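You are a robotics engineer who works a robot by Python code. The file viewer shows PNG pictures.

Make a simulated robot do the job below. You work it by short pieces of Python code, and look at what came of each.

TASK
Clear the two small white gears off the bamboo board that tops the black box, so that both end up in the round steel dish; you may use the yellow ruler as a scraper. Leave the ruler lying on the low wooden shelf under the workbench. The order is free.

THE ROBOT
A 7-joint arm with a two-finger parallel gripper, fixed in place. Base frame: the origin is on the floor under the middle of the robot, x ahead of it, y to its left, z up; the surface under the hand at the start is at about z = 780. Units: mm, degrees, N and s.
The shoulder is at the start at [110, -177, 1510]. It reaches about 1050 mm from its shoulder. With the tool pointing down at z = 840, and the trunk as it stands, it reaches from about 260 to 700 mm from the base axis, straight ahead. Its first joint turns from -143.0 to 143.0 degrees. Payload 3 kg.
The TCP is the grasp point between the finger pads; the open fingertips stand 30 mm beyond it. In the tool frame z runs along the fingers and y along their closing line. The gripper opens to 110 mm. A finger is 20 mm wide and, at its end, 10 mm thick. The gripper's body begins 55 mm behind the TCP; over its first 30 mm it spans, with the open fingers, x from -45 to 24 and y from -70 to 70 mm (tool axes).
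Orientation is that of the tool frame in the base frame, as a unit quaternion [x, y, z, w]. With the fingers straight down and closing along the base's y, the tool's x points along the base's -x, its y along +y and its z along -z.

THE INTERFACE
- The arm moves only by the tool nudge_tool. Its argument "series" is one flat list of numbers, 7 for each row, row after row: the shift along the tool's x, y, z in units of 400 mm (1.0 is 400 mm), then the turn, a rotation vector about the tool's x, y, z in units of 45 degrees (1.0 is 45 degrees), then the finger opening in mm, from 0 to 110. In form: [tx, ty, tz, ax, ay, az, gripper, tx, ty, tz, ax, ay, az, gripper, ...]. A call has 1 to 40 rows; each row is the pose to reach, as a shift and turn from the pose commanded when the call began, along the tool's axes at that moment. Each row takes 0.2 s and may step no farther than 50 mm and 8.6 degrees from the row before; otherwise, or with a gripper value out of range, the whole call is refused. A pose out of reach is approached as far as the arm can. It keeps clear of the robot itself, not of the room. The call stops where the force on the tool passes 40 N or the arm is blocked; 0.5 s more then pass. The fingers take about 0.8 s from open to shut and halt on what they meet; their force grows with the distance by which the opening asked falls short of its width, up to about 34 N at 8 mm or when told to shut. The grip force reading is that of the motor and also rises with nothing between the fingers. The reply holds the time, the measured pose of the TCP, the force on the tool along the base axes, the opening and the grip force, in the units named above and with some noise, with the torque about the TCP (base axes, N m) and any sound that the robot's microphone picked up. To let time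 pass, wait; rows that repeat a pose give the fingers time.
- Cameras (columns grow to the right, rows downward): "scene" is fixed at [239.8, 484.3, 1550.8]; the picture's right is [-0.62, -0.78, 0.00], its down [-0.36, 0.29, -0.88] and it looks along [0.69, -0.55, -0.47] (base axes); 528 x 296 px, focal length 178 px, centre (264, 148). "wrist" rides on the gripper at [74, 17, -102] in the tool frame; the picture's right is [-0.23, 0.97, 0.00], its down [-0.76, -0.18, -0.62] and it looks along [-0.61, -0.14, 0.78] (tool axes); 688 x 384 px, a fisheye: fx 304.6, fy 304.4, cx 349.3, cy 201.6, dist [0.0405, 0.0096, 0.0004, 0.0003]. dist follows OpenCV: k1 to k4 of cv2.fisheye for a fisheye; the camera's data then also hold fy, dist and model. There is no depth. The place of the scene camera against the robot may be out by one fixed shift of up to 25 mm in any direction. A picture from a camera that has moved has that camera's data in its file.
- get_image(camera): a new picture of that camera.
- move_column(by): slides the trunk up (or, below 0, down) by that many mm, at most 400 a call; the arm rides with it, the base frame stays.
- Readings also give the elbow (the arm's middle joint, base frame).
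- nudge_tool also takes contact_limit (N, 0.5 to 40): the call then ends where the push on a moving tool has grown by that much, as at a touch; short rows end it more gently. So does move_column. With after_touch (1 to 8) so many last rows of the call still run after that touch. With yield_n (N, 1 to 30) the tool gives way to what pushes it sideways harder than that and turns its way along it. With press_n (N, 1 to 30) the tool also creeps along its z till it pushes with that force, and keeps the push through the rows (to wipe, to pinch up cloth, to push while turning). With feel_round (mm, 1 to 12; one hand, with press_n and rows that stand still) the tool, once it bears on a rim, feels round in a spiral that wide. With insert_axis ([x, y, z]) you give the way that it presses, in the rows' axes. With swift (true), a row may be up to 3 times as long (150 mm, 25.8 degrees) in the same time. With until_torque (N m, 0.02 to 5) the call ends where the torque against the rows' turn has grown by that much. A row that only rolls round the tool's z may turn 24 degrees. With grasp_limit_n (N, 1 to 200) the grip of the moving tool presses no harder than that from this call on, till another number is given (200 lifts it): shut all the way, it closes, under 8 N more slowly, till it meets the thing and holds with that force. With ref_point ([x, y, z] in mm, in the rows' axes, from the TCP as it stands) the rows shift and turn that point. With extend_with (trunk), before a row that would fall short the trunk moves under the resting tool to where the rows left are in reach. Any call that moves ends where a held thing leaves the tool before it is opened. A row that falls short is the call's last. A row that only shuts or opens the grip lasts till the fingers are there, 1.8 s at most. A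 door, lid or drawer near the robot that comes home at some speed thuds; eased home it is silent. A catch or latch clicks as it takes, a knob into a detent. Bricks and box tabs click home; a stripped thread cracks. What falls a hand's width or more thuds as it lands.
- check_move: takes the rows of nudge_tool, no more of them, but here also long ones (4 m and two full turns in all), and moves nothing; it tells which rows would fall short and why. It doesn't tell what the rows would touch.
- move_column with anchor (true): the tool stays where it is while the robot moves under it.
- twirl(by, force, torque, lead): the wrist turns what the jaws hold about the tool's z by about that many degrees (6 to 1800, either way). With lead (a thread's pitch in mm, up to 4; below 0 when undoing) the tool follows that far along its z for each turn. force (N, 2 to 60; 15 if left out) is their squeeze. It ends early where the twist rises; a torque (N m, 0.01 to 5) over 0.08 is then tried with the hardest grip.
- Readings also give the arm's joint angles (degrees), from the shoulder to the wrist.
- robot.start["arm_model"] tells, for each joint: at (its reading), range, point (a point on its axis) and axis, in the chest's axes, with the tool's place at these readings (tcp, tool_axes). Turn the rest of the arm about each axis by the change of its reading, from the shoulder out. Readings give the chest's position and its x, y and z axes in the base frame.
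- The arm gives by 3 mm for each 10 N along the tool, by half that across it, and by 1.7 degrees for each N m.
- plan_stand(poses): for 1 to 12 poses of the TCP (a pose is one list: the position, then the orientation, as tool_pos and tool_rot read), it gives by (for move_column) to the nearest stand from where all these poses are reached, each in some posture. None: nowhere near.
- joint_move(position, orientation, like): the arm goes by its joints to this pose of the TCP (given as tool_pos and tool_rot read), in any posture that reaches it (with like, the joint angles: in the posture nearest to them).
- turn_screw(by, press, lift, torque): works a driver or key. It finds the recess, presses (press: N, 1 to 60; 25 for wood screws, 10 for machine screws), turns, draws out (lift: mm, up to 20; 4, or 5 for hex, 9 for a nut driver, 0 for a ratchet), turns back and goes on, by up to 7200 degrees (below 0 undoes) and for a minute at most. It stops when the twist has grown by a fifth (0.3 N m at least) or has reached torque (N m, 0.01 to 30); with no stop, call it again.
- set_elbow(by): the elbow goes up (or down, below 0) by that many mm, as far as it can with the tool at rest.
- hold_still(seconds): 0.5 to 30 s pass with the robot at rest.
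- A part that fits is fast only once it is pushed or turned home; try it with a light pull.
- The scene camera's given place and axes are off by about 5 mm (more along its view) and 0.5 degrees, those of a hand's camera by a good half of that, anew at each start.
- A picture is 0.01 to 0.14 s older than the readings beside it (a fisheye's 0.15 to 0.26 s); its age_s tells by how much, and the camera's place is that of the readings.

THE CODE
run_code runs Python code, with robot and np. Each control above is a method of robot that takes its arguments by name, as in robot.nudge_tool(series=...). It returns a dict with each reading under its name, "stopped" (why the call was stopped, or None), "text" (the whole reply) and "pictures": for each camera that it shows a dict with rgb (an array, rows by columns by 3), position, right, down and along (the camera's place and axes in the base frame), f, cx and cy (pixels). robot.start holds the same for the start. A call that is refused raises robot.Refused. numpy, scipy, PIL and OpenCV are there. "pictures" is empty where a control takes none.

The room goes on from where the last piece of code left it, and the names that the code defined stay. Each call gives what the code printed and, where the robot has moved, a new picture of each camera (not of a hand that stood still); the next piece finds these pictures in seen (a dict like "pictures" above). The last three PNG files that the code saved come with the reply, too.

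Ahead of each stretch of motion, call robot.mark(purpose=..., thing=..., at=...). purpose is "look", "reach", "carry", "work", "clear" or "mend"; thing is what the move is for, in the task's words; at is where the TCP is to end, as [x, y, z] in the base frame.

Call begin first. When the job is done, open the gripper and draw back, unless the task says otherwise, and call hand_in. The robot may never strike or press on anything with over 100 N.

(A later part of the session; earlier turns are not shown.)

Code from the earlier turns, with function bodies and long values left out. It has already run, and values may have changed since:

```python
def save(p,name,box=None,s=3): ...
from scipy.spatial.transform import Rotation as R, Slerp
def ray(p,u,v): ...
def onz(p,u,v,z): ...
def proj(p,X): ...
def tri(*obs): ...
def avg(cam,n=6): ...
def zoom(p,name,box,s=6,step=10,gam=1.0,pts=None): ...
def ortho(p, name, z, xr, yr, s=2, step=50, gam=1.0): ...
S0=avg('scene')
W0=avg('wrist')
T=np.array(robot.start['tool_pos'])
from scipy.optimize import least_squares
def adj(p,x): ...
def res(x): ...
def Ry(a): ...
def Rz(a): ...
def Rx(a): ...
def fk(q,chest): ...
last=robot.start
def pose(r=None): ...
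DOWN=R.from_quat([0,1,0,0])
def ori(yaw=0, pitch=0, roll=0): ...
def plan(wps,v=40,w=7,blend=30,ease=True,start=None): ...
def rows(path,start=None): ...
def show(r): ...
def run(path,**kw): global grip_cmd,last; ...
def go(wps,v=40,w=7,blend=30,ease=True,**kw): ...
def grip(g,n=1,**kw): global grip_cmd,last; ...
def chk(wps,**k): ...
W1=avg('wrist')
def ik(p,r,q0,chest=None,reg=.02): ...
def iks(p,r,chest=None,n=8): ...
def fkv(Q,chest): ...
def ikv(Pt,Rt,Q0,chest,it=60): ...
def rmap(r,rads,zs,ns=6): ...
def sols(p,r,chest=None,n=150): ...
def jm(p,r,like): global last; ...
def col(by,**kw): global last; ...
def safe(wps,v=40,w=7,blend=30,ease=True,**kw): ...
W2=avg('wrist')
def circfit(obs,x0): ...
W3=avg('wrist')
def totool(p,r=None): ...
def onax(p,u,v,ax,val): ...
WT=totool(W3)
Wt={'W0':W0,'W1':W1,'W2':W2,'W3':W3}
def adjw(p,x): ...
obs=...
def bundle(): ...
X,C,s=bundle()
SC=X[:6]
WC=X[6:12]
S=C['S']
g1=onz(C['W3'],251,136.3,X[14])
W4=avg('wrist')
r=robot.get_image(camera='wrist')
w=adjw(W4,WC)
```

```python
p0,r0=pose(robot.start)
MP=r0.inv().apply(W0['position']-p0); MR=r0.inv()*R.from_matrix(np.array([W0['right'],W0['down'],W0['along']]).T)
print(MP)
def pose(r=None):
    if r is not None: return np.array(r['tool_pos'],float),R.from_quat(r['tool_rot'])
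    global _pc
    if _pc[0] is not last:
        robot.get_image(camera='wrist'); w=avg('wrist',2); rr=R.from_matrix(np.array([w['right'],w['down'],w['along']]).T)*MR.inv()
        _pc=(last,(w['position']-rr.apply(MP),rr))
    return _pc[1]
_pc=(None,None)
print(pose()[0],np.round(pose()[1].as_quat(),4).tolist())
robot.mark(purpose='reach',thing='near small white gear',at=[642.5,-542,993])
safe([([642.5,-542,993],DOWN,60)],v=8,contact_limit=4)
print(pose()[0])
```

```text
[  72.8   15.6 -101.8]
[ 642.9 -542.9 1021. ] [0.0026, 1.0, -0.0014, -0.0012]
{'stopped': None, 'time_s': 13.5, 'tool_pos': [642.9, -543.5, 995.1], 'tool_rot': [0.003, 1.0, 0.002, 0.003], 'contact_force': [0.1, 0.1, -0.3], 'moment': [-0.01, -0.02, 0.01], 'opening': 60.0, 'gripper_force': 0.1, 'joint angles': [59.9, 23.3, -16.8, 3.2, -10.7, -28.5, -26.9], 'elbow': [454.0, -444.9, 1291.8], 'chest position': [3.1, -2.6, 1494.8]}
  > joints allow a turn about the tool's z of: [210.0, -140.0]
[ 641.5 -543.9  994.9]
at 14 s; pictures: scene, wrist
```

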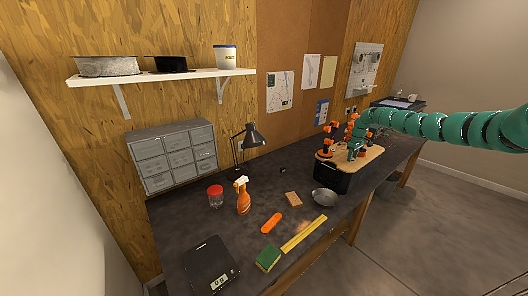

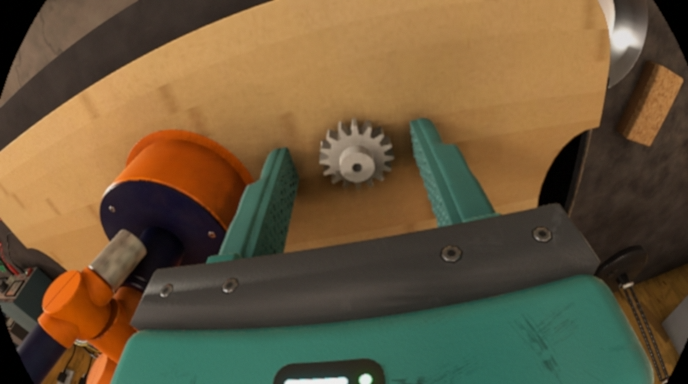

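```python
MP=np.array([74,17,-102.])
def pose(r=None):
    r=r or last; return np.array(r['tool_pos'],float),R.from_quat(r['tool_rot'])
W5=avg('wrist');w5=adjw(W5,WC)
print(tri((w5,357,167.5),(adjw(W4,WC),354.5,133.3),(C['W3'],251,136.3)))
last=robot.nudge_tool(series=[0,1/400,2/400,0,0,0,56, 0,1/400,2/400,0,0,0,0],grasp_limit_n=15);grip_cmd=0;show(last)
W6=avg('wrist');zoom(W6,'a.png',(250,80,450,230),5,10)
```

```text
(array([ 644.9, -542.5,  975.2]), [1.6, 2.3, 0.9])
{'stopped': None, 'time_s': 15.7, 'tool_pos': [642.0, -541.5, 994.2], 'tool_rot': [0.0, 1.0, -0.001, 0.001], 'contact_force': [-1.3, 0.2, 7.4], 'moment': [-0.15, 0.1, -0.01], 'opening': 33.1, 'gripper_force': 12.0, 'joint angles': [59.5, 23.5, -16.7, 2.9, -10.8, -28.3, -26.9], 'elbow': [451.5, -444.6, 1295.6], 'chest position': [2.4, -2.2, 1494.4]}
  > joints allow a turn about the tool's z of: [210.0, -140.0]
at 16 s; pictures: scene, wrist, a.png
```

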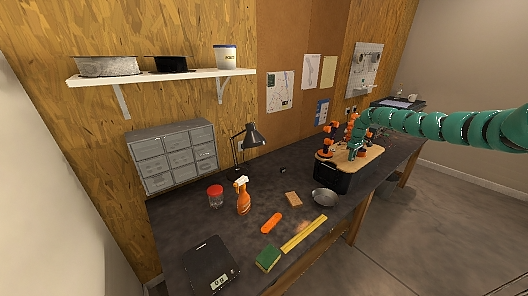

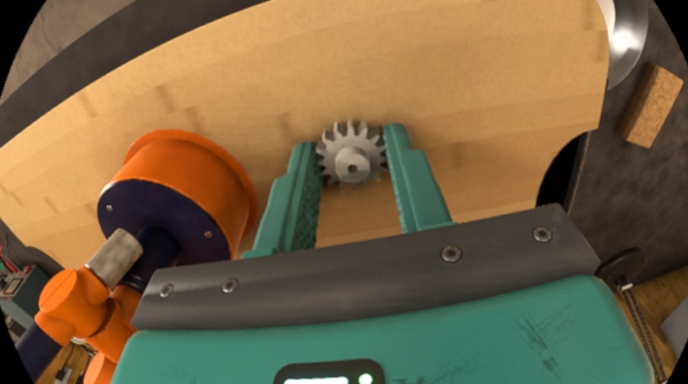

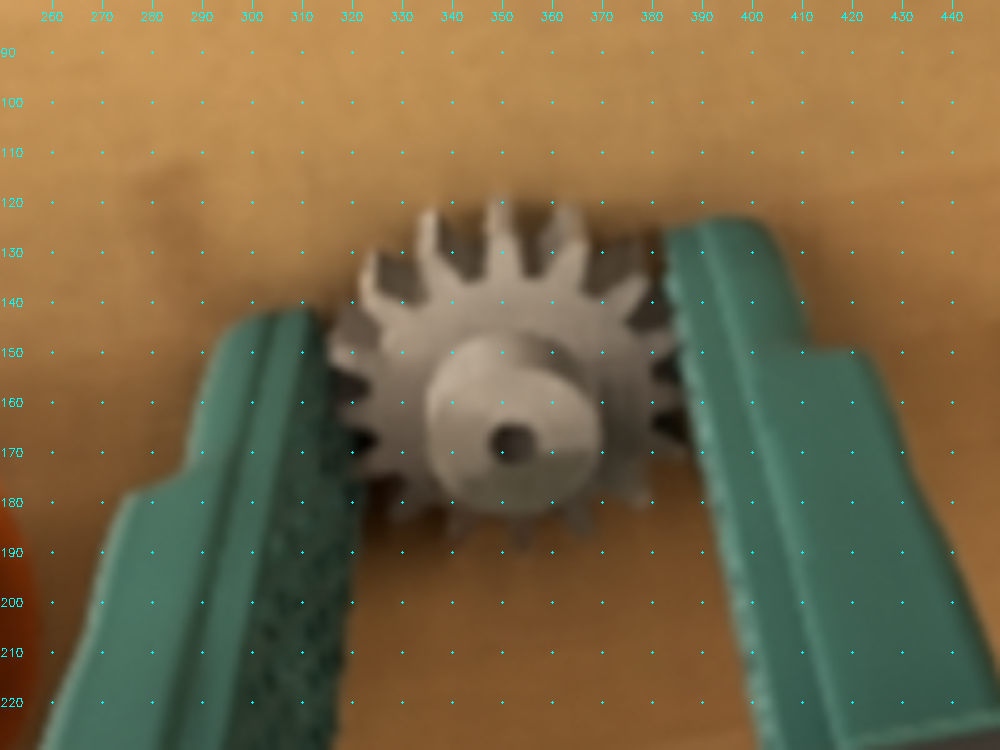

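```python
robot.mark(purpose='carry',thing='near small white gear',at=[622,-262,838])
safe([([643,-538,1042],DOWN,0),([655,-400,1040],DOWN,0),([645,-285,1005],DOWN,0),([625,-262,920],DOWN,0),([622,-262,838],DOWN,0)],v=20,blend=20)
W7=avg('wrist');S7=adj(avg('scene'),SC);zoom(W7,'a.png',(0,0,688,384),2,40)
```

```text
{'stopped': None, 'time_s': 22.1, 'tool_pos': [622.6, -261.3, 836.0], 'tool_rot': [0.0, 1.0, 0.001, 0.001], 'contact_force': [-0.5, -0.4, -0.2], 'moment': [0.01, 0.01, -0.02], 'opening': 33.1, 'gripper_force': 12.4, 'joint angles': [50.7, 9.8, -24.6, 9.2, -42.0, -26.7, -12.7], 'elbow': [418.5, -216.7, 1149.8], 'chest position': [0.9, -2.9, 1494.3]}
  > joints allow a turn about the tool's z of: [180.0, -180.0]
at 22 s; pictures: scene, wrist, a.png
```

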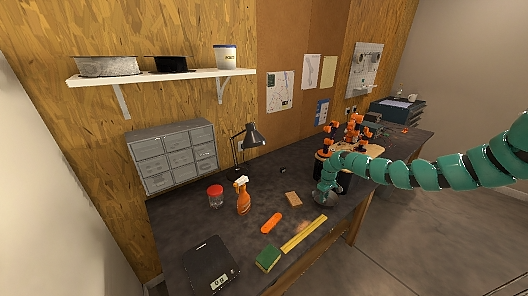

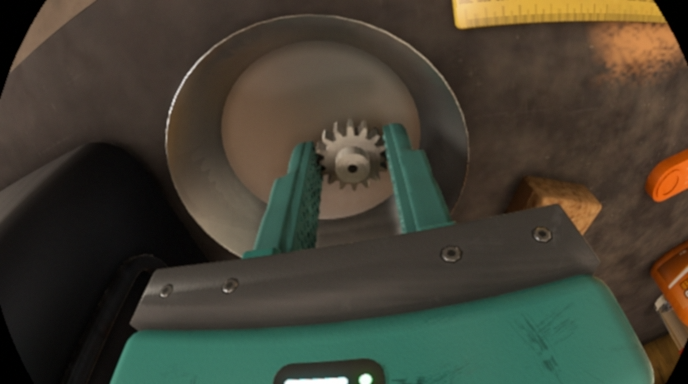

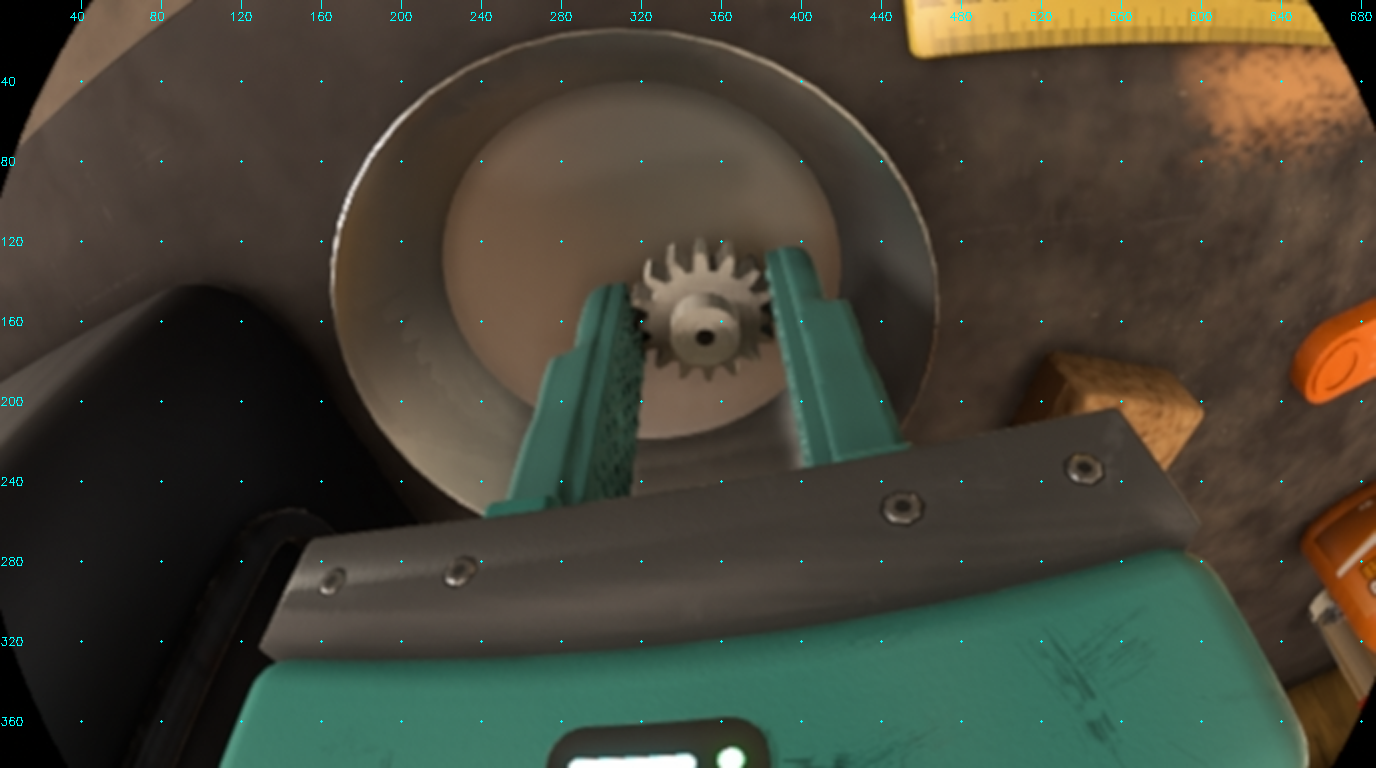

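```python
w7=adjw(W7,WC)
print('rim',circfit([(C['W2'],[(285,50),(362,120.5),(435,50),(310,100),(415,99),(300,4),(418,3)]),(w7,[(165.5,140),(310,14.5),(468,145),(220,38),(420,55),(200,230)])],[620,-285,830,75]))
print('floor',circfit([(C['W2'],[(306.5,46),(360,96),(411.5,45)]),(w7,[(221,130),(316,40.5),(419.5,130),(326,218.5)])],[620,-285,795,55]))
robot.mark(purpose='carry',thing='near small white gear',at=[600,-273,820])
safe([([602,-272,831],DOWN,0),([600,-273,812],DOWN,0)],v=6,blend=4,contact_limit=3)
```

```text
rim (array([ 626.3, -279.9,  826.2,   73.1]), np.float64(2.996223501391757))
floor (array([ 626.7, -279.6,  787.1,   57.4]), np.float64(1.3466997021385798))
{'stopped': "stopped in row 9: the force on the tool changed by as much as was asked; the commanded pose now lies on the row's line, as far along as the tool got", 'time_s': 24.6, 'tool_pos': [602.5, -272.6, 814.5], 'tool_rot': [0.0, 1.0, 0.001, 0.002], 'contact_force': [0.4, 0.1, 0.6], 'moment': [-0.03, -0.03, 0.0], 'opening': 33.1, 'gripper_force': 12.8, 'joint angles': [51.3, 8.5, -23.5, 10.0, -42.2, -26.1, -16.6], 'elbow': [409.3, -214.6, 1133.9], 'chest position': [0.8, -2.9, 1494.2]}
  > joints allow a turn about the tool's z of: [190.0, -180.0]
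  > stopped in row 9: the force on the tool changed by as much as was asked; the commanded pose now lies on the row's line, as far along as the tool got
at 25 s; pictures: scene, wrist
```

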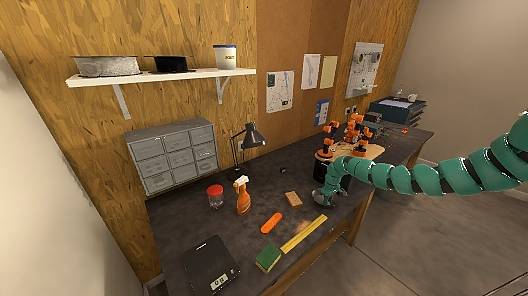

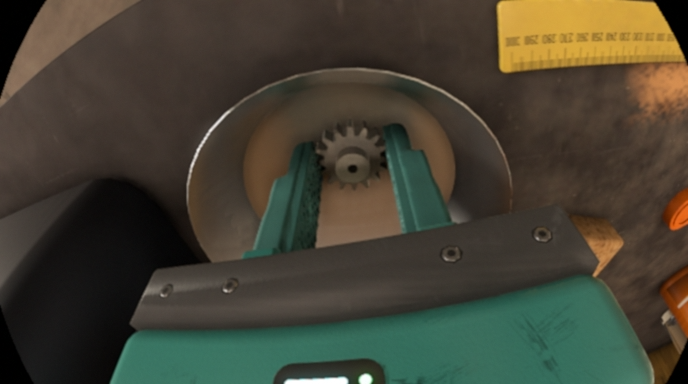

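```python
W8=avg('wrist');P8=pose()
robot.mark(purpose='clear',thing='near small white gear',at=[606,-272,880])
wps=[([604,-272,890],DOWN,50),([650,-290,1020],ori(0,6),54),([672,-400,1070],ori(0,20),56),([675,-530,1075],ori(0,32),56)]
t=robot.check_move(series=rows(plan(wps,v=22,blend=25)))['text'];print(t)
if 'every row' in t:
    grip(50)
    robot.mark(purpose='reach',thing='far small white gear',at=[675,-530,1075])
    safe(wps,v=22,blend=25)
    W9=avg('wrist');S9=adj(avg('scene'),SC);zoom(W9,'a.png',(0,0,688,384),2,40)
```

```text
every row is in reach
{'stopped': None, 'time_s': 25.4, 'tool_pos': [601.8, -272.6, 814.1], 'tool_rot': [0.0, 1.0, 0.002, 0.001], 'contact_force': [0.4, -0.3, -0.6], 'moment': [-0.02, 0.0, 0.0], 'opening': 49.9, 'gripper_force': 0.0, 'joint angles': [51.3, 8.4, -23.5, 10.1, -42.3, -26.2, -16.7], 'elbow': [405.2, -214.5, 1131.8], 'chest position': [0.7, -2.8, 1494.3]}
  > mean force: [0.01, 0.05, 0.0]
  > joints allow a turn about the tool's z of: [190.0, -180.0]
{'stopped': None, 'time_s': 30.7, 'tool_pos': [676.0, -531.6, 1074.9], 'tool_rot': [0.002, 0.961, -0.001, 0.277], 'contact_force': [0.0, 0.1, 0.0], 'moment': [-0.01, -0.01, 0.01], 'opening': 56.0, 'gripper_force': 0.1, 'joint angles': [71.7, 12.4, -27.7, 16.9, -20.7, -30.4, -46.3], 'elbow': [398.9, -373.0, 1236.2], 'chest position': [2.1, -3.7, 1492.7]}
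  > joints allow a turn about the tool's z of: [210.0, -140.0]
at 31 s; pictures: scene, wrist, a.png
```

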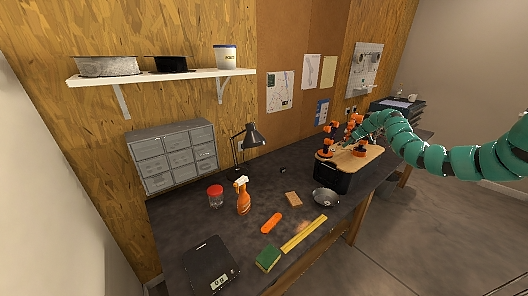

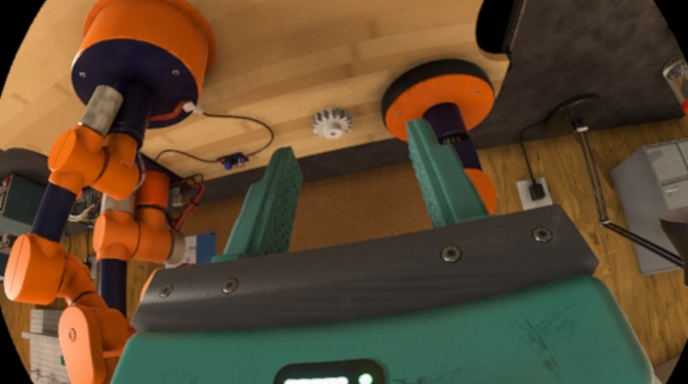

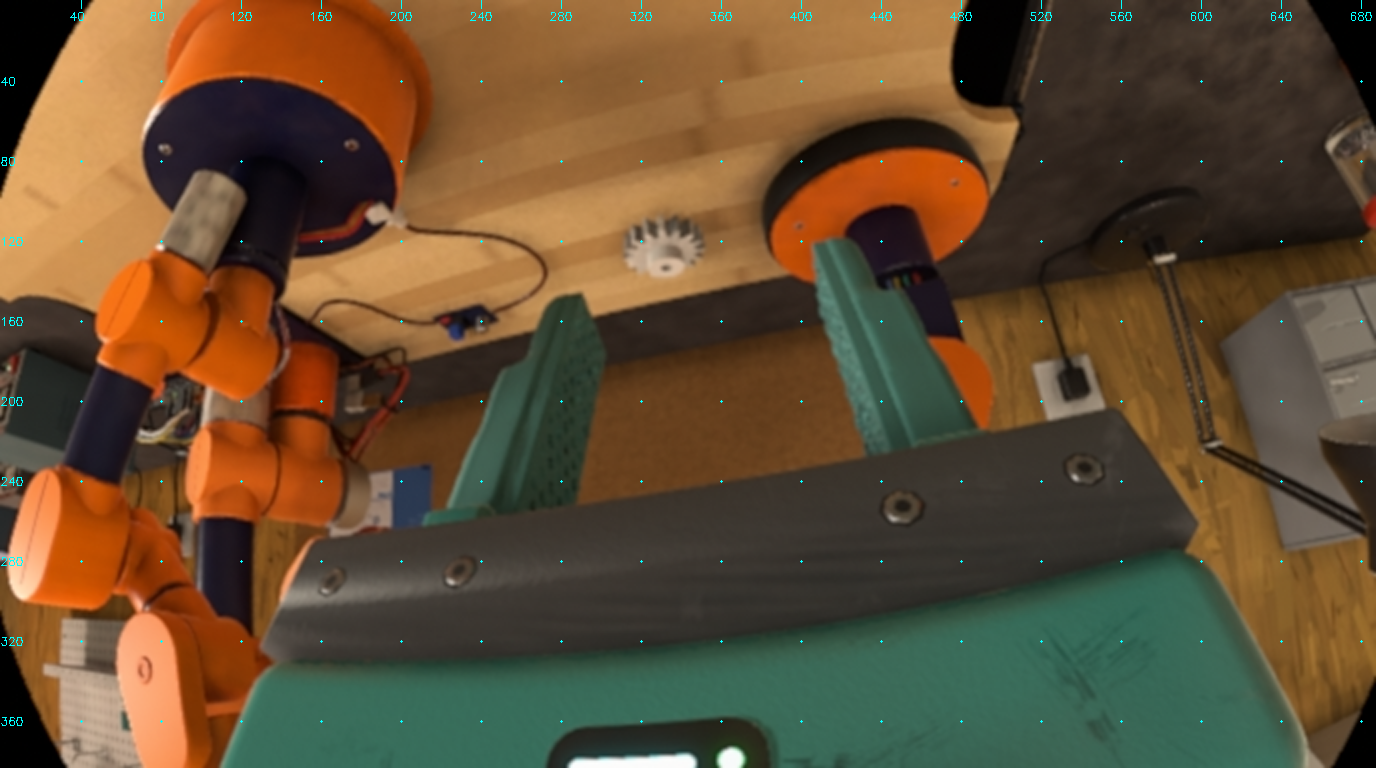

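```python
w9=adjw(W9,WC);w4=adjw(W4,WC)
print(w9['position'])
print('g2',onz(w9,333,133,978),tri((w9,333,133),(S,332.3,148.8)),tri((w9,331.5,124),(C['W1'],130,182.5),(C['W0'],86.5,167)))
print('screws',tri((w9,398.5,112),(C['W1'],147.5,170),(C['W0'],98,154)),tri((w9,476,90),(C['W1'],177,152),(C['W0'],121,137)))
print('screws2',tri((w9,175,72),(w4,227.5,190),(C['W3'],145,189.5)),tri((w9,82,74),(w4,138.5,169),(C['W3'],77,171)))
print('arm2 j1',tri((w9,62,150),(w4,96,228),(C['W3'],29,219)))
print('arm2 j2',tri((w9,16,268),(w4,14,305)),tri((w9,30,272),(S,369,134)))
print('arm2 top',tri((w9,78,345),(S,366,129)),tri((w9,88,383),(S,365.5,126.5)))
print('arm2 side',[onax(w9,125,352,0,x) for x in(650,670,690)])
print('arm3 end',tri((C['W1'],34,242),(S,349,128)),[onax(w9,150,280,0,x) for x in(740,760,780)])
print('arm1 joint',tri((w9,470,193),(C['W1'],120,198)), [onax(w9,495,193,0,x) for x in(745,755)])
for nm,a,b in[('j1 c',(82,206.5),(140,228)),('j1 c2',(79,162.5),(133,181.5)),('end',(54,211),(121,239.5)),('top',(20,270),(78,301)),('top2',(16,225),(68,253))]: print(nm,tri((C['W0'],*a),(C['W1'],*b)))
print('S rays x=750',[onax(S,*u,0,750) for u in[(333.3,140),(332,141.5),(338.7,123),(337.3,124),(336,129),(333,137)]])
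zoom(W9,'a.png',(260,50,510,230),5,10)
zoom(S9,'b.png',(300,95,420,215),8)
```

```text
[ 558.3 -515.5 1124.5]
g2 [ 781.8 -554.6  978. ] (array([ 784.6, -555.1,  976.3]), [0.1, 0.1]) (array([ 780.9, -555.2,  969.3]), [0.6, 1.9, 1.5])
screws (array([ 766.2, -496.3,  980.8]), [0.3, 1.4, 1.4]) (array([ 755.7, -432. ,  980.4]), [0.6, 2.0, 2.0])
screws2 (array([ 648. , -613.1, 1000. ]), [0.9, 2.2, 1.3]) (array([ 619.9, -659.5, 1001. ]), [0.8, 1.9, 1.3])
arm2 j1 (array([ 616.8, -644.9, 1055.1]), [0.7, 2.0, 1.4])
arm2 j2 (array([ 583.5, -576.3, 1115.4]), [2.6, 2.6]) (array([ 634. , -691.5, 1102.7]), [1.2, 1.2])
arm2 top (array([ 651.4, -668.5, 1137.1]), [1.3, 1.3]) (array([ 654.5, -662.8, 1154.5]), [3.1, 3.1])
arm2 side [array([ 650. , -630.3, 1138.1]), array([ 670. , -655.4, 1141.1]), array([ 690. , -680.4, 1144. ])]
arm3 end (array([ 755.1, -659.7, 1111.4]), [1.7, 1.7]) [array([ 740. , -709.3, 1092.8]), array([ 760. , -730.6, 1089.3]), array([ 780. , -752. , 1085.8])]
arm1 joint (array([ 747.5, -467. , 1070.3]), [5.0, 5.0]) [array([ 745. , -448.3, 1069.7]), array([ 755. , -444.7, 1066.8])]
j1 c (array([ 801.2, -481.7, 1068.3]), [0.2, 0.2])
j1 c2 (array([ 755.5, -486.9, 1025.9]), [0.6, 0.6])
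end (array([ 767.2, -441.4, 1128.4]), [0.4, 0.4])
top (array([ 800. , -518.9, 1180.2]), [0.2, 0.2])
top2 (array([ 762.3, -531.5, 1139. ]), [1.2, 1.2])
S rays x=750 [array([ 750. , -479.9, 1078.1]), array([ 750. , -468. , 1071.3]), array([ 750. , -501.6, 1184.9]), array([ 750. , -487.7, 1181.7]), array([ 750. , -484.7, 1150.4]), array([ 750. , -468.9, 1101.7])]
at 31 s; pictures: a.png, b.png
```

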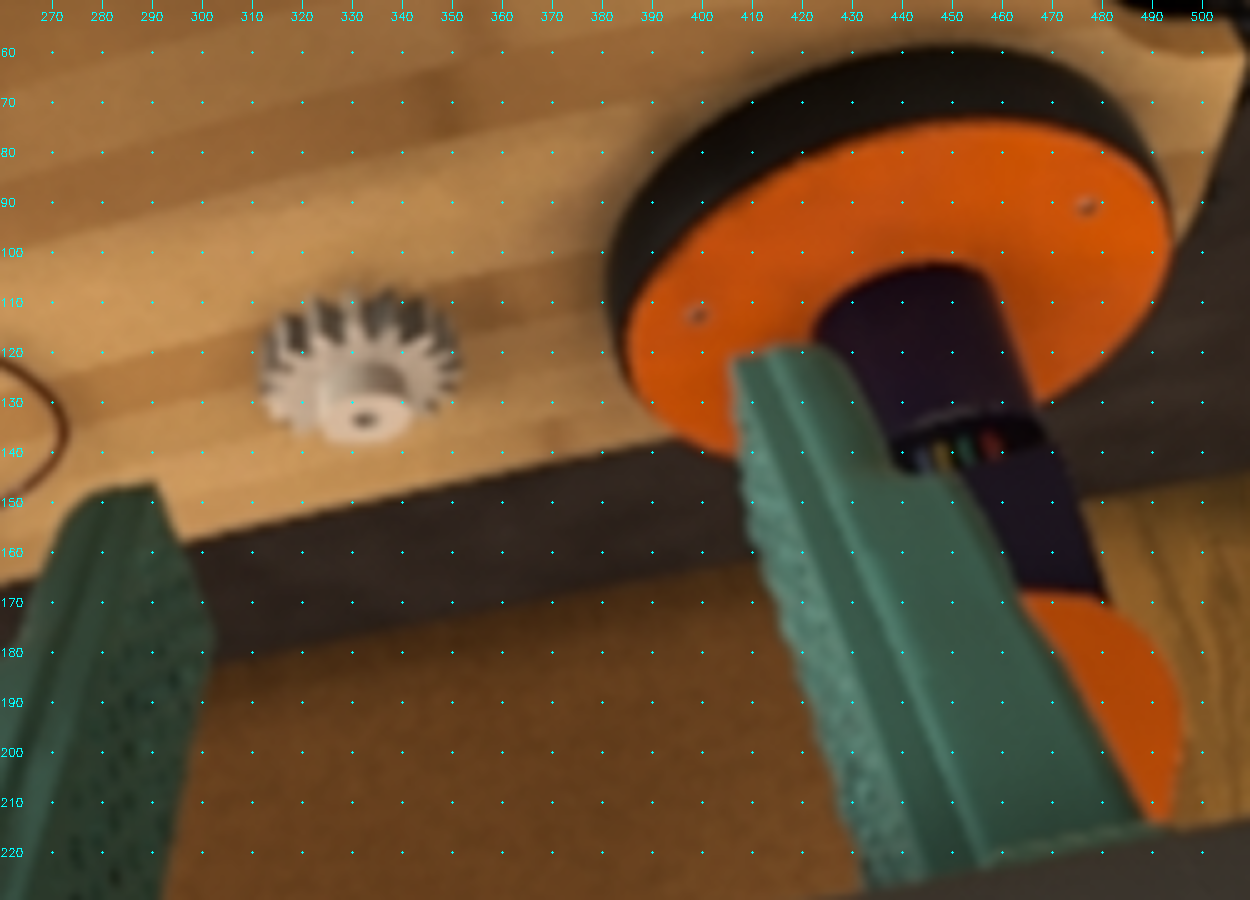

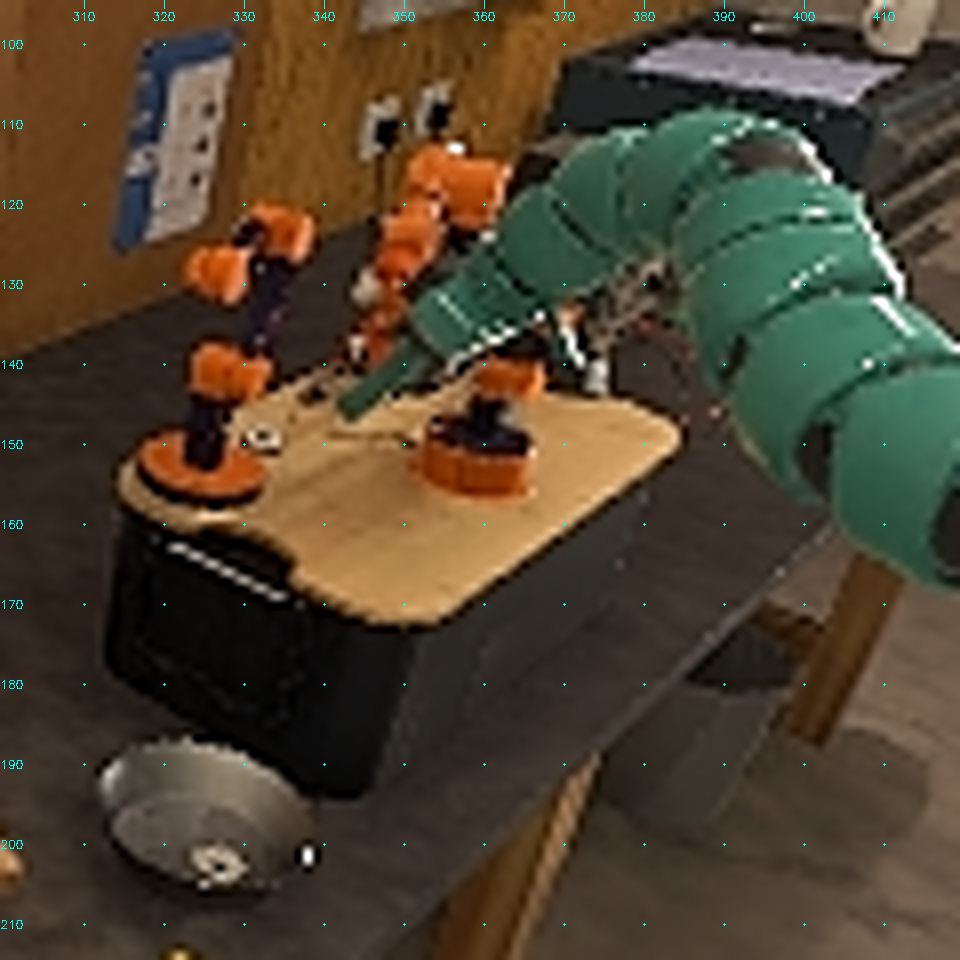

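```python
def box(p,r,xs,ys,zs): return np.array([p+r.apply([x,y,z]) for x in xs for y in ys for z in zs])
p0,r0=pose(robot.start)
zoom(S0,'a.png',(270,85,320,150),14,10,0.8,proj(S,np.r_[box(p0,r0,(-45,-24,24),(-55,55),(-55,-100)),box(p0,r0,(0,),(-60,60),(30,)),box(p0,r0,(74,),(17,),(-102,))]))
p1,r1=pose()
zoom(S9,'b.png',(335,105,395,160),14,10,0.8,proj(S,np.r_[box(p1,r1,(-45,-24,24),(55,),(-55,-100)),box(p1,r1,(0,),(33,),(30,)),box(p1,r1,(74,),(17,),(-102,))]))
```

```text
at 31 s; pictures: a.png, b.png
```

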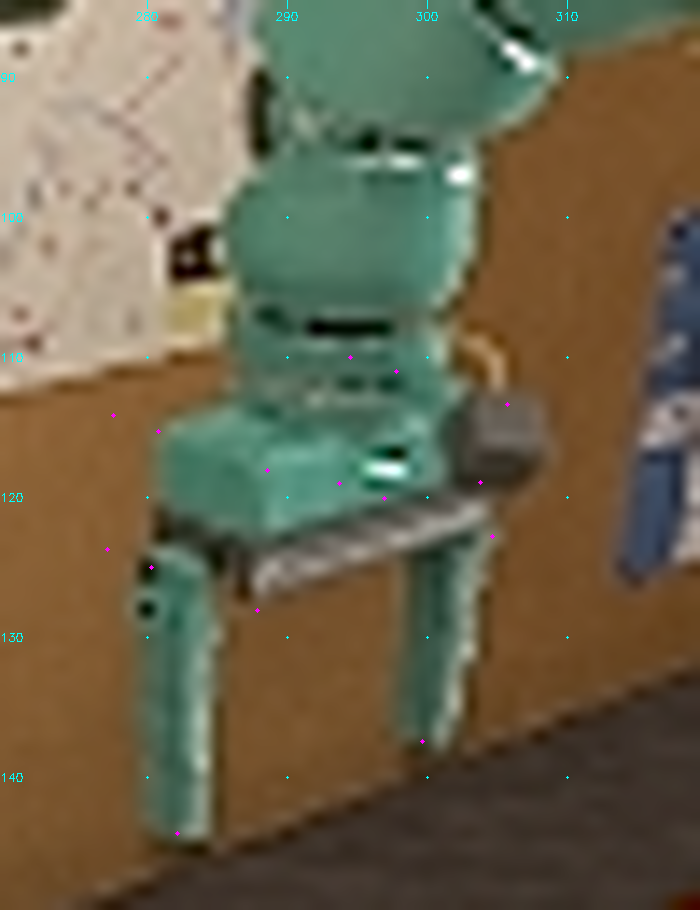

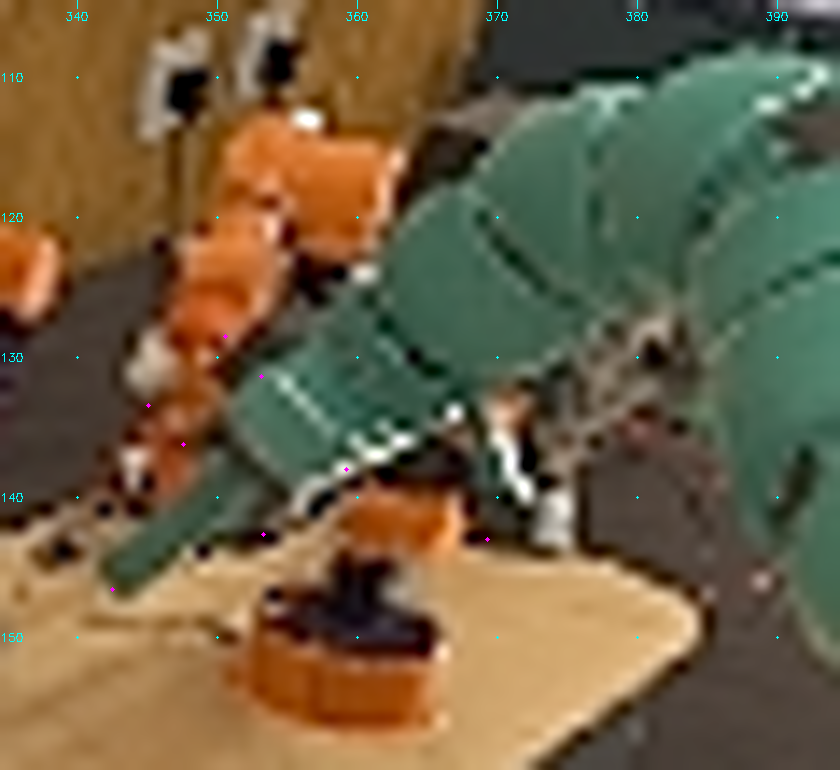

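```python
R2=ori(0,38)
robot.mark(purpose='reach',thing='far small white gear',at=[752,-555,1018])
safe([([715,-543,1052],R2,54),([738,-554,1035],R2,54),([752,-555,1018],R2,54)],v=12,blend=10)
W10=avg('wrist');w10=adjw(W10,WC);zoom(W10,'a.png',(250,70,500,250),5,10,pts=proj(w10,np.array([[782,-555,978.]])))
```

```text
{'stopped': None, 'time_s': 33.9, 'tool_pos': [751.7, -553.6, 1018.2], 'tool_rot': [-0.004, 0.946, 0.0, 0.323], 'contact_force': [-0.5, 0.0, 0.6], 'moment': [0.02, 0.01, -0.02], 'opening': 56.0, 'gripper_force': 0.1, 'joint angles': [68.8, 21.5, -19.7, 2.6, 7.7, -16.4, -40.8], 'elbow': [416.3, -453.8, 1264.3], 'chest position': [2.7, -3.4, 1495.5]}
  > joints allow a turn about the tool's z of: [250.0, -130.0]
at 34 s; pictures: scene, wrist, a.png
```

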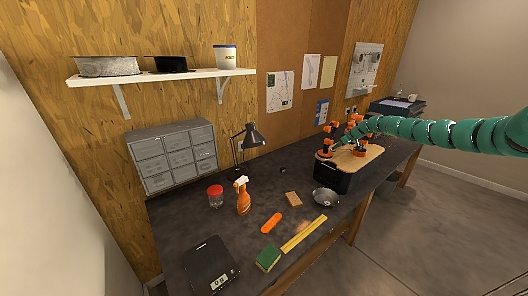

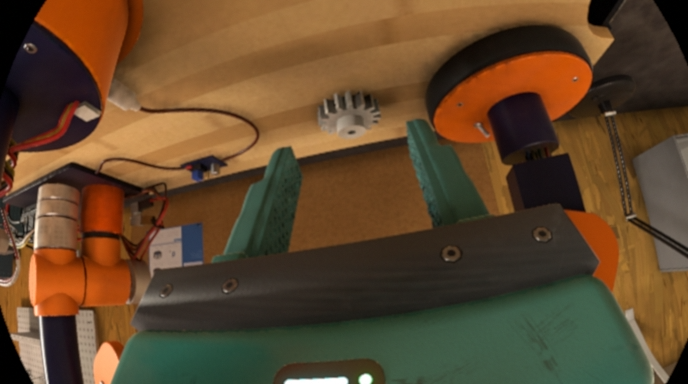

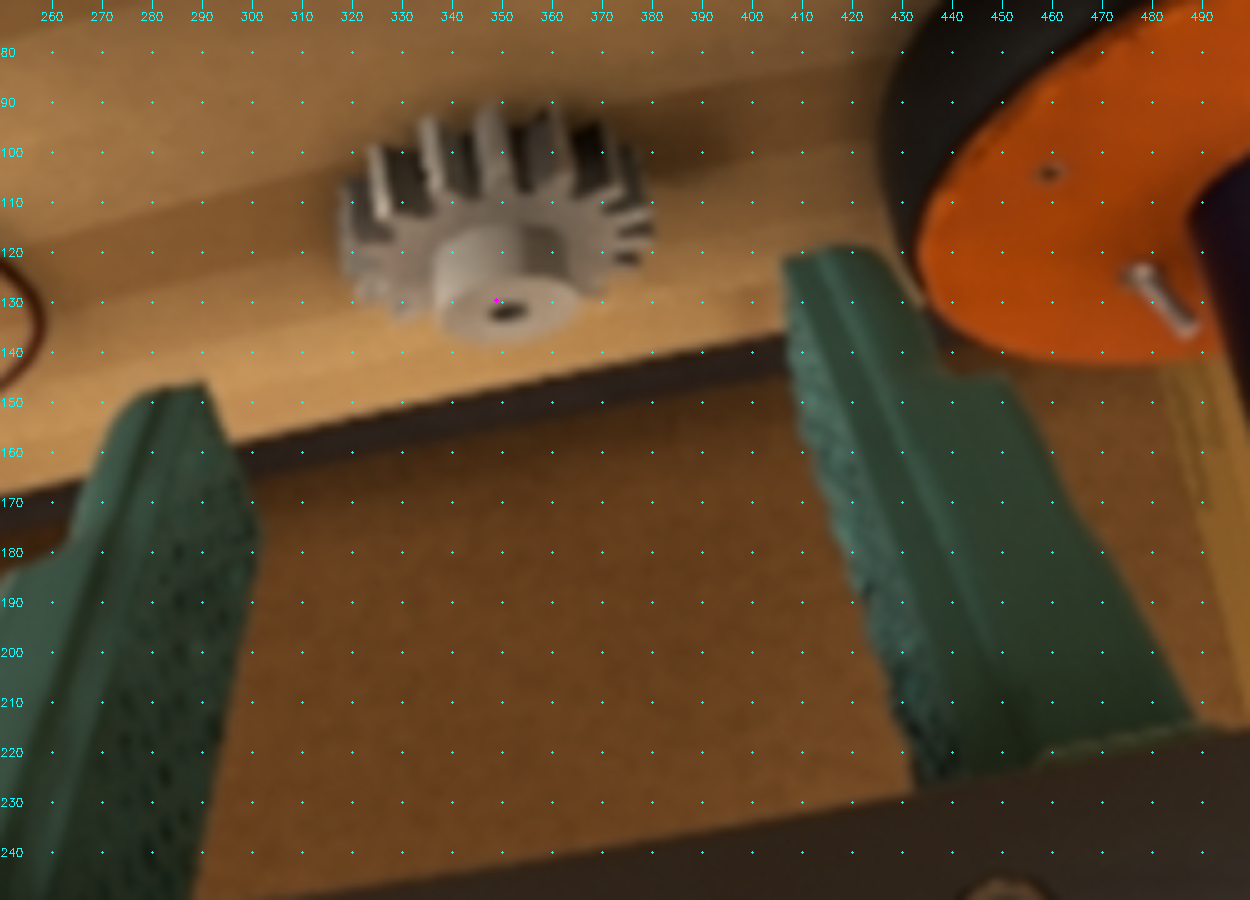

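```python
print(w10['position'],tri((w9,333,133),(w10,351,132)),onz(w10,351,132,979),onz(w10,351,132,978))
print('disc edge',onz(w10,433,120,981),onz(w10,425,97,963))
robot.mark(purpose='reach',thing='far small white gear',at=[770.5,-555.5,993])
safe([([767,-555.5,1003],R2,51),([770.5,-555.5,993],R2,51)],v=6,blend=3,contact_limit=3)
W11=avg('wrist');w11=adjw(W11,WC);zoom(W11,'a.png',(250,70,500,250),5,10,pts=proj(w11,np.array([[782,-555,978.]])))
```

```text
[ 630.  -540.6 1056.8] (array([ 771. , -552.9,  985.2]), [0.2, 0.2]) [ 783.5 -554.1  979. ] [ 785.5 -554.3  978. ]
disc edge [ 783.7 -507.7  981. ] [ 787.9 -507.6  963. ]
{'stopped': "stopped in row 7: the force on the tool changed by as much as was asked; the commanded pose now lies on the row's line, as far along as the tool got", 'time_s': 36.3, 'tool_pos': [768.6, -555.6, 993.7], 'tool_rot': [0.0, 0.945, -0.002, 0.327], 'contact_force': [-1.5, 0.2, 0.1], 'moment': [0.02, 0.02, 0.02], 'opening': 53.1, 'gripper_force': 0.0, 'joint angles': [52.0, 22.8, -9.4, 1.1, 21.3, -14.6, -48.1], 'elbow': [446.5, -451.3, 1256.3], 'chest position': [2.9, -3.4, 1495.5]}
  > joints allow a turn about the tool's z of: [240.0, -120.0]
  > stopped in row 7: the force on the tool changed by as much as was asked; the commanded pose now lies on the row's line, as far along as the tool got
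at 36 s; pictures: scene, wrist, a.png
```

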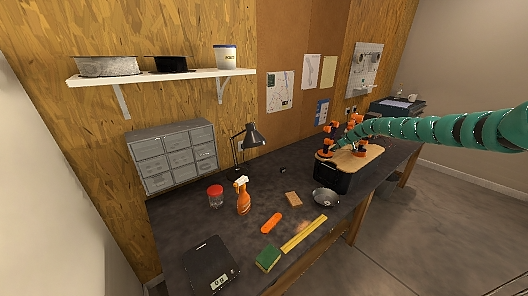

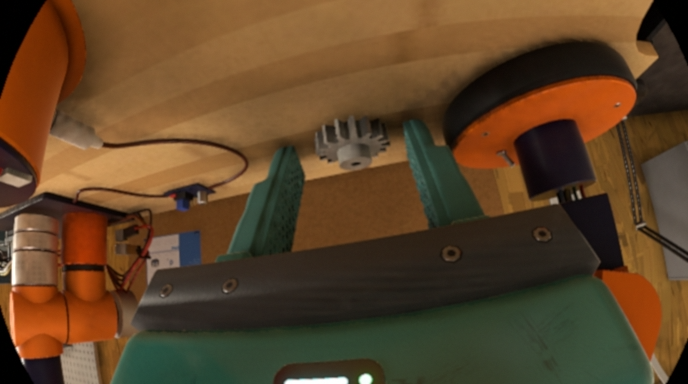

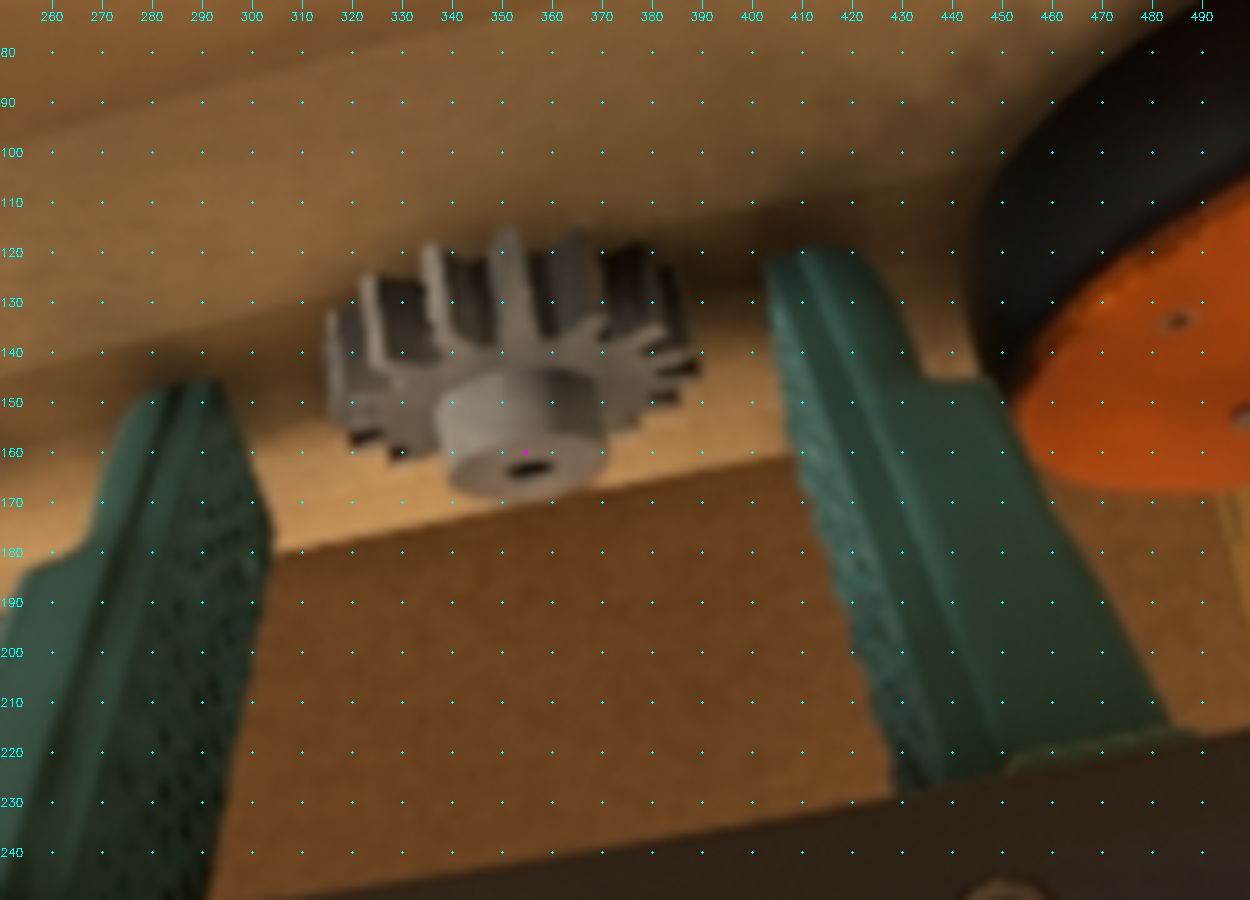

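```python
grip(0)
W12=avg('wrist');zoom(W12,'a.png',(250,70,500,250),5,10)
```

```text
{'stopped': None, 'time_s': 38.4, 'tool_pos': [768.6, -554.7, 993.6], 'tool_rot': [0.0, 0.945, 0.0, 0.326], 'contact_force': [0.5, -0.2, -0.6], 'moment': [-0.01, 0.0, -0.02], 'opening': 32.8, 'gripper_force': 12.8, 'joint angles': [51.7, 22.9, -9.2, 0.9, 21.7, -14.5, -48.2], 'elbow': [445.8, -454.1, 1258.5], 'chest position': [2.9, -3.5, 1495.5]}
  > mean force: [-0.1, -0.06, 0.4]
  > joints allow a turn about the tool's z of: [240.0, -120.0]
at 38 s; pictures: scene, wrist, a.png
```

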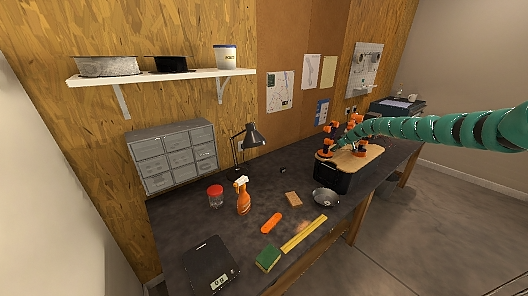

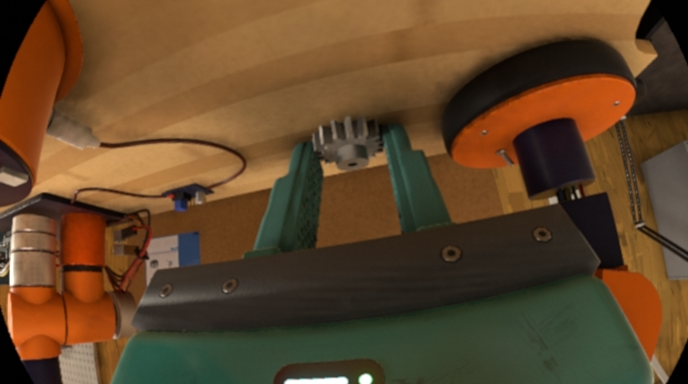

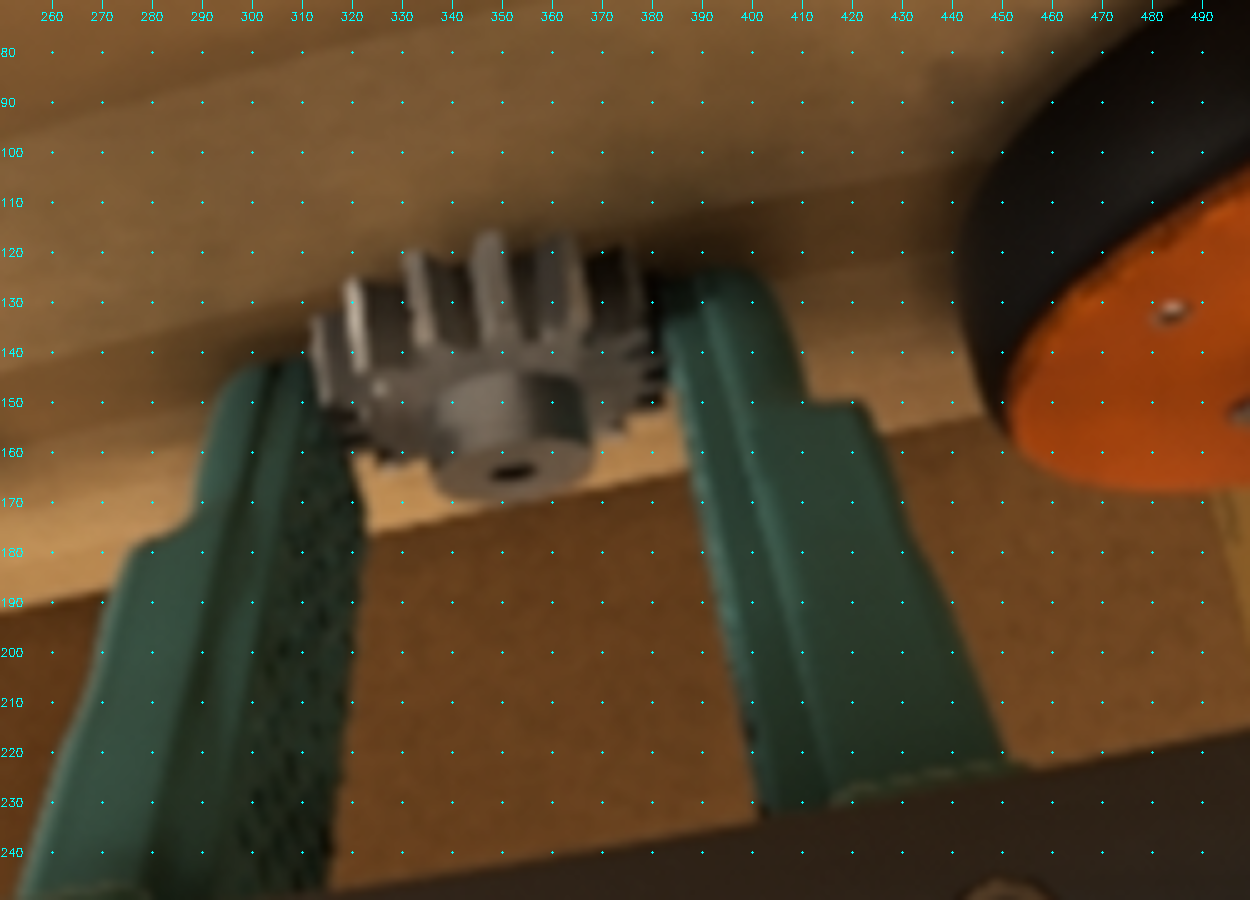

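```python
def multi(segs,blend=20):
    # waypoints with their own speeds: (pos, rot, grip, v)
    p0,r0=pose();P=[p0]+[np.array(s[0],float) for s in segs];Rs=[r0]+[s[1] for s in segs];G=[grip_cmd]+[s[2] for s in segs];P=np.array(P)
    d=[max(np.linalg.norm(P[i+1]-P[i])/s[3],np.degrees((Rs[i].inv()*Rs[i+1]).magnitude())/(s[4] if len(s)>4 else 6),1e-3) for i,s in enumerate(segs)]
    s=np.r_[0,np.cumsum(d)];L=s[-1];sl=Slerp(s,R.concatenate(Rs));n=int(np.ceil(L+1.7));wt=np.minimum(1,np.minimum((np.arange(n)+1)/2.5,(n-np.arange(n))/2.5));out=[]
    for t in np.minimum(np.cumsum(wt)/wt.sum()*L,L):
        h=min(1.2,t,L-t);tt=np.clip(np.linspace(t-h,t+h,9),0,L)
        out.append((np.array([np.interp(tt,s,P[:,k]).mean() for k in range(3)]),sl(tt).mean(),float(np.interp(t,s,G))))
    return out
def srun(path,**kw):
    t=robot.check_move(series=rows(path))['text']
    if 'every row is in reach' not in t: print('NOT RUN:',t); return None
    return run(path,**kw)
path=multi([([752,-555,1020],R2,0,10),([712,-545,1054],R2,0,14),([680,-500,1066],R2,0,18),([668,-320,1050],R2,0,22),([650,-278,960],R2,0,22),([644,-280,850],R2,0,20)])
print(len(path))
robot.mark(purpose='carry',thing='far small white gear',at=[644,-280,850])
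if srun(path):
    W13=avg('wrist');S13=adj(avg('scene'),SC);zoom(W13,'a.png',(0,0,688,384),2,40);zoom(S13,'b.png',(280,95,440,235),6)
```

```text
31
{'stopped': None, 'time_s': 45.8, 'tool_pos': [645.8, -281.5, 848.6], 'tool_rot': [0.002, 0.945, 0.0, 0.326], 'contact_force': [-0.2, 0.6, -0.5], 'moment': [-0.03, 0.03, 0.0], 'opening': 32.8, 'gripper_force': 13.2, 'joint angles': [43.3, 1.5, -19.1, 19.2, -12.5, -18.1, -44.7], 'elbow': [320.1, -162.9, 1084.6], 'chest position': [1.5, -2.4, 1495.3]}
  > joints allow a turn about the tool's z of: [250.0, -310.0]
at 46 s; pictures: scene, wrist, a.png, b.png
```

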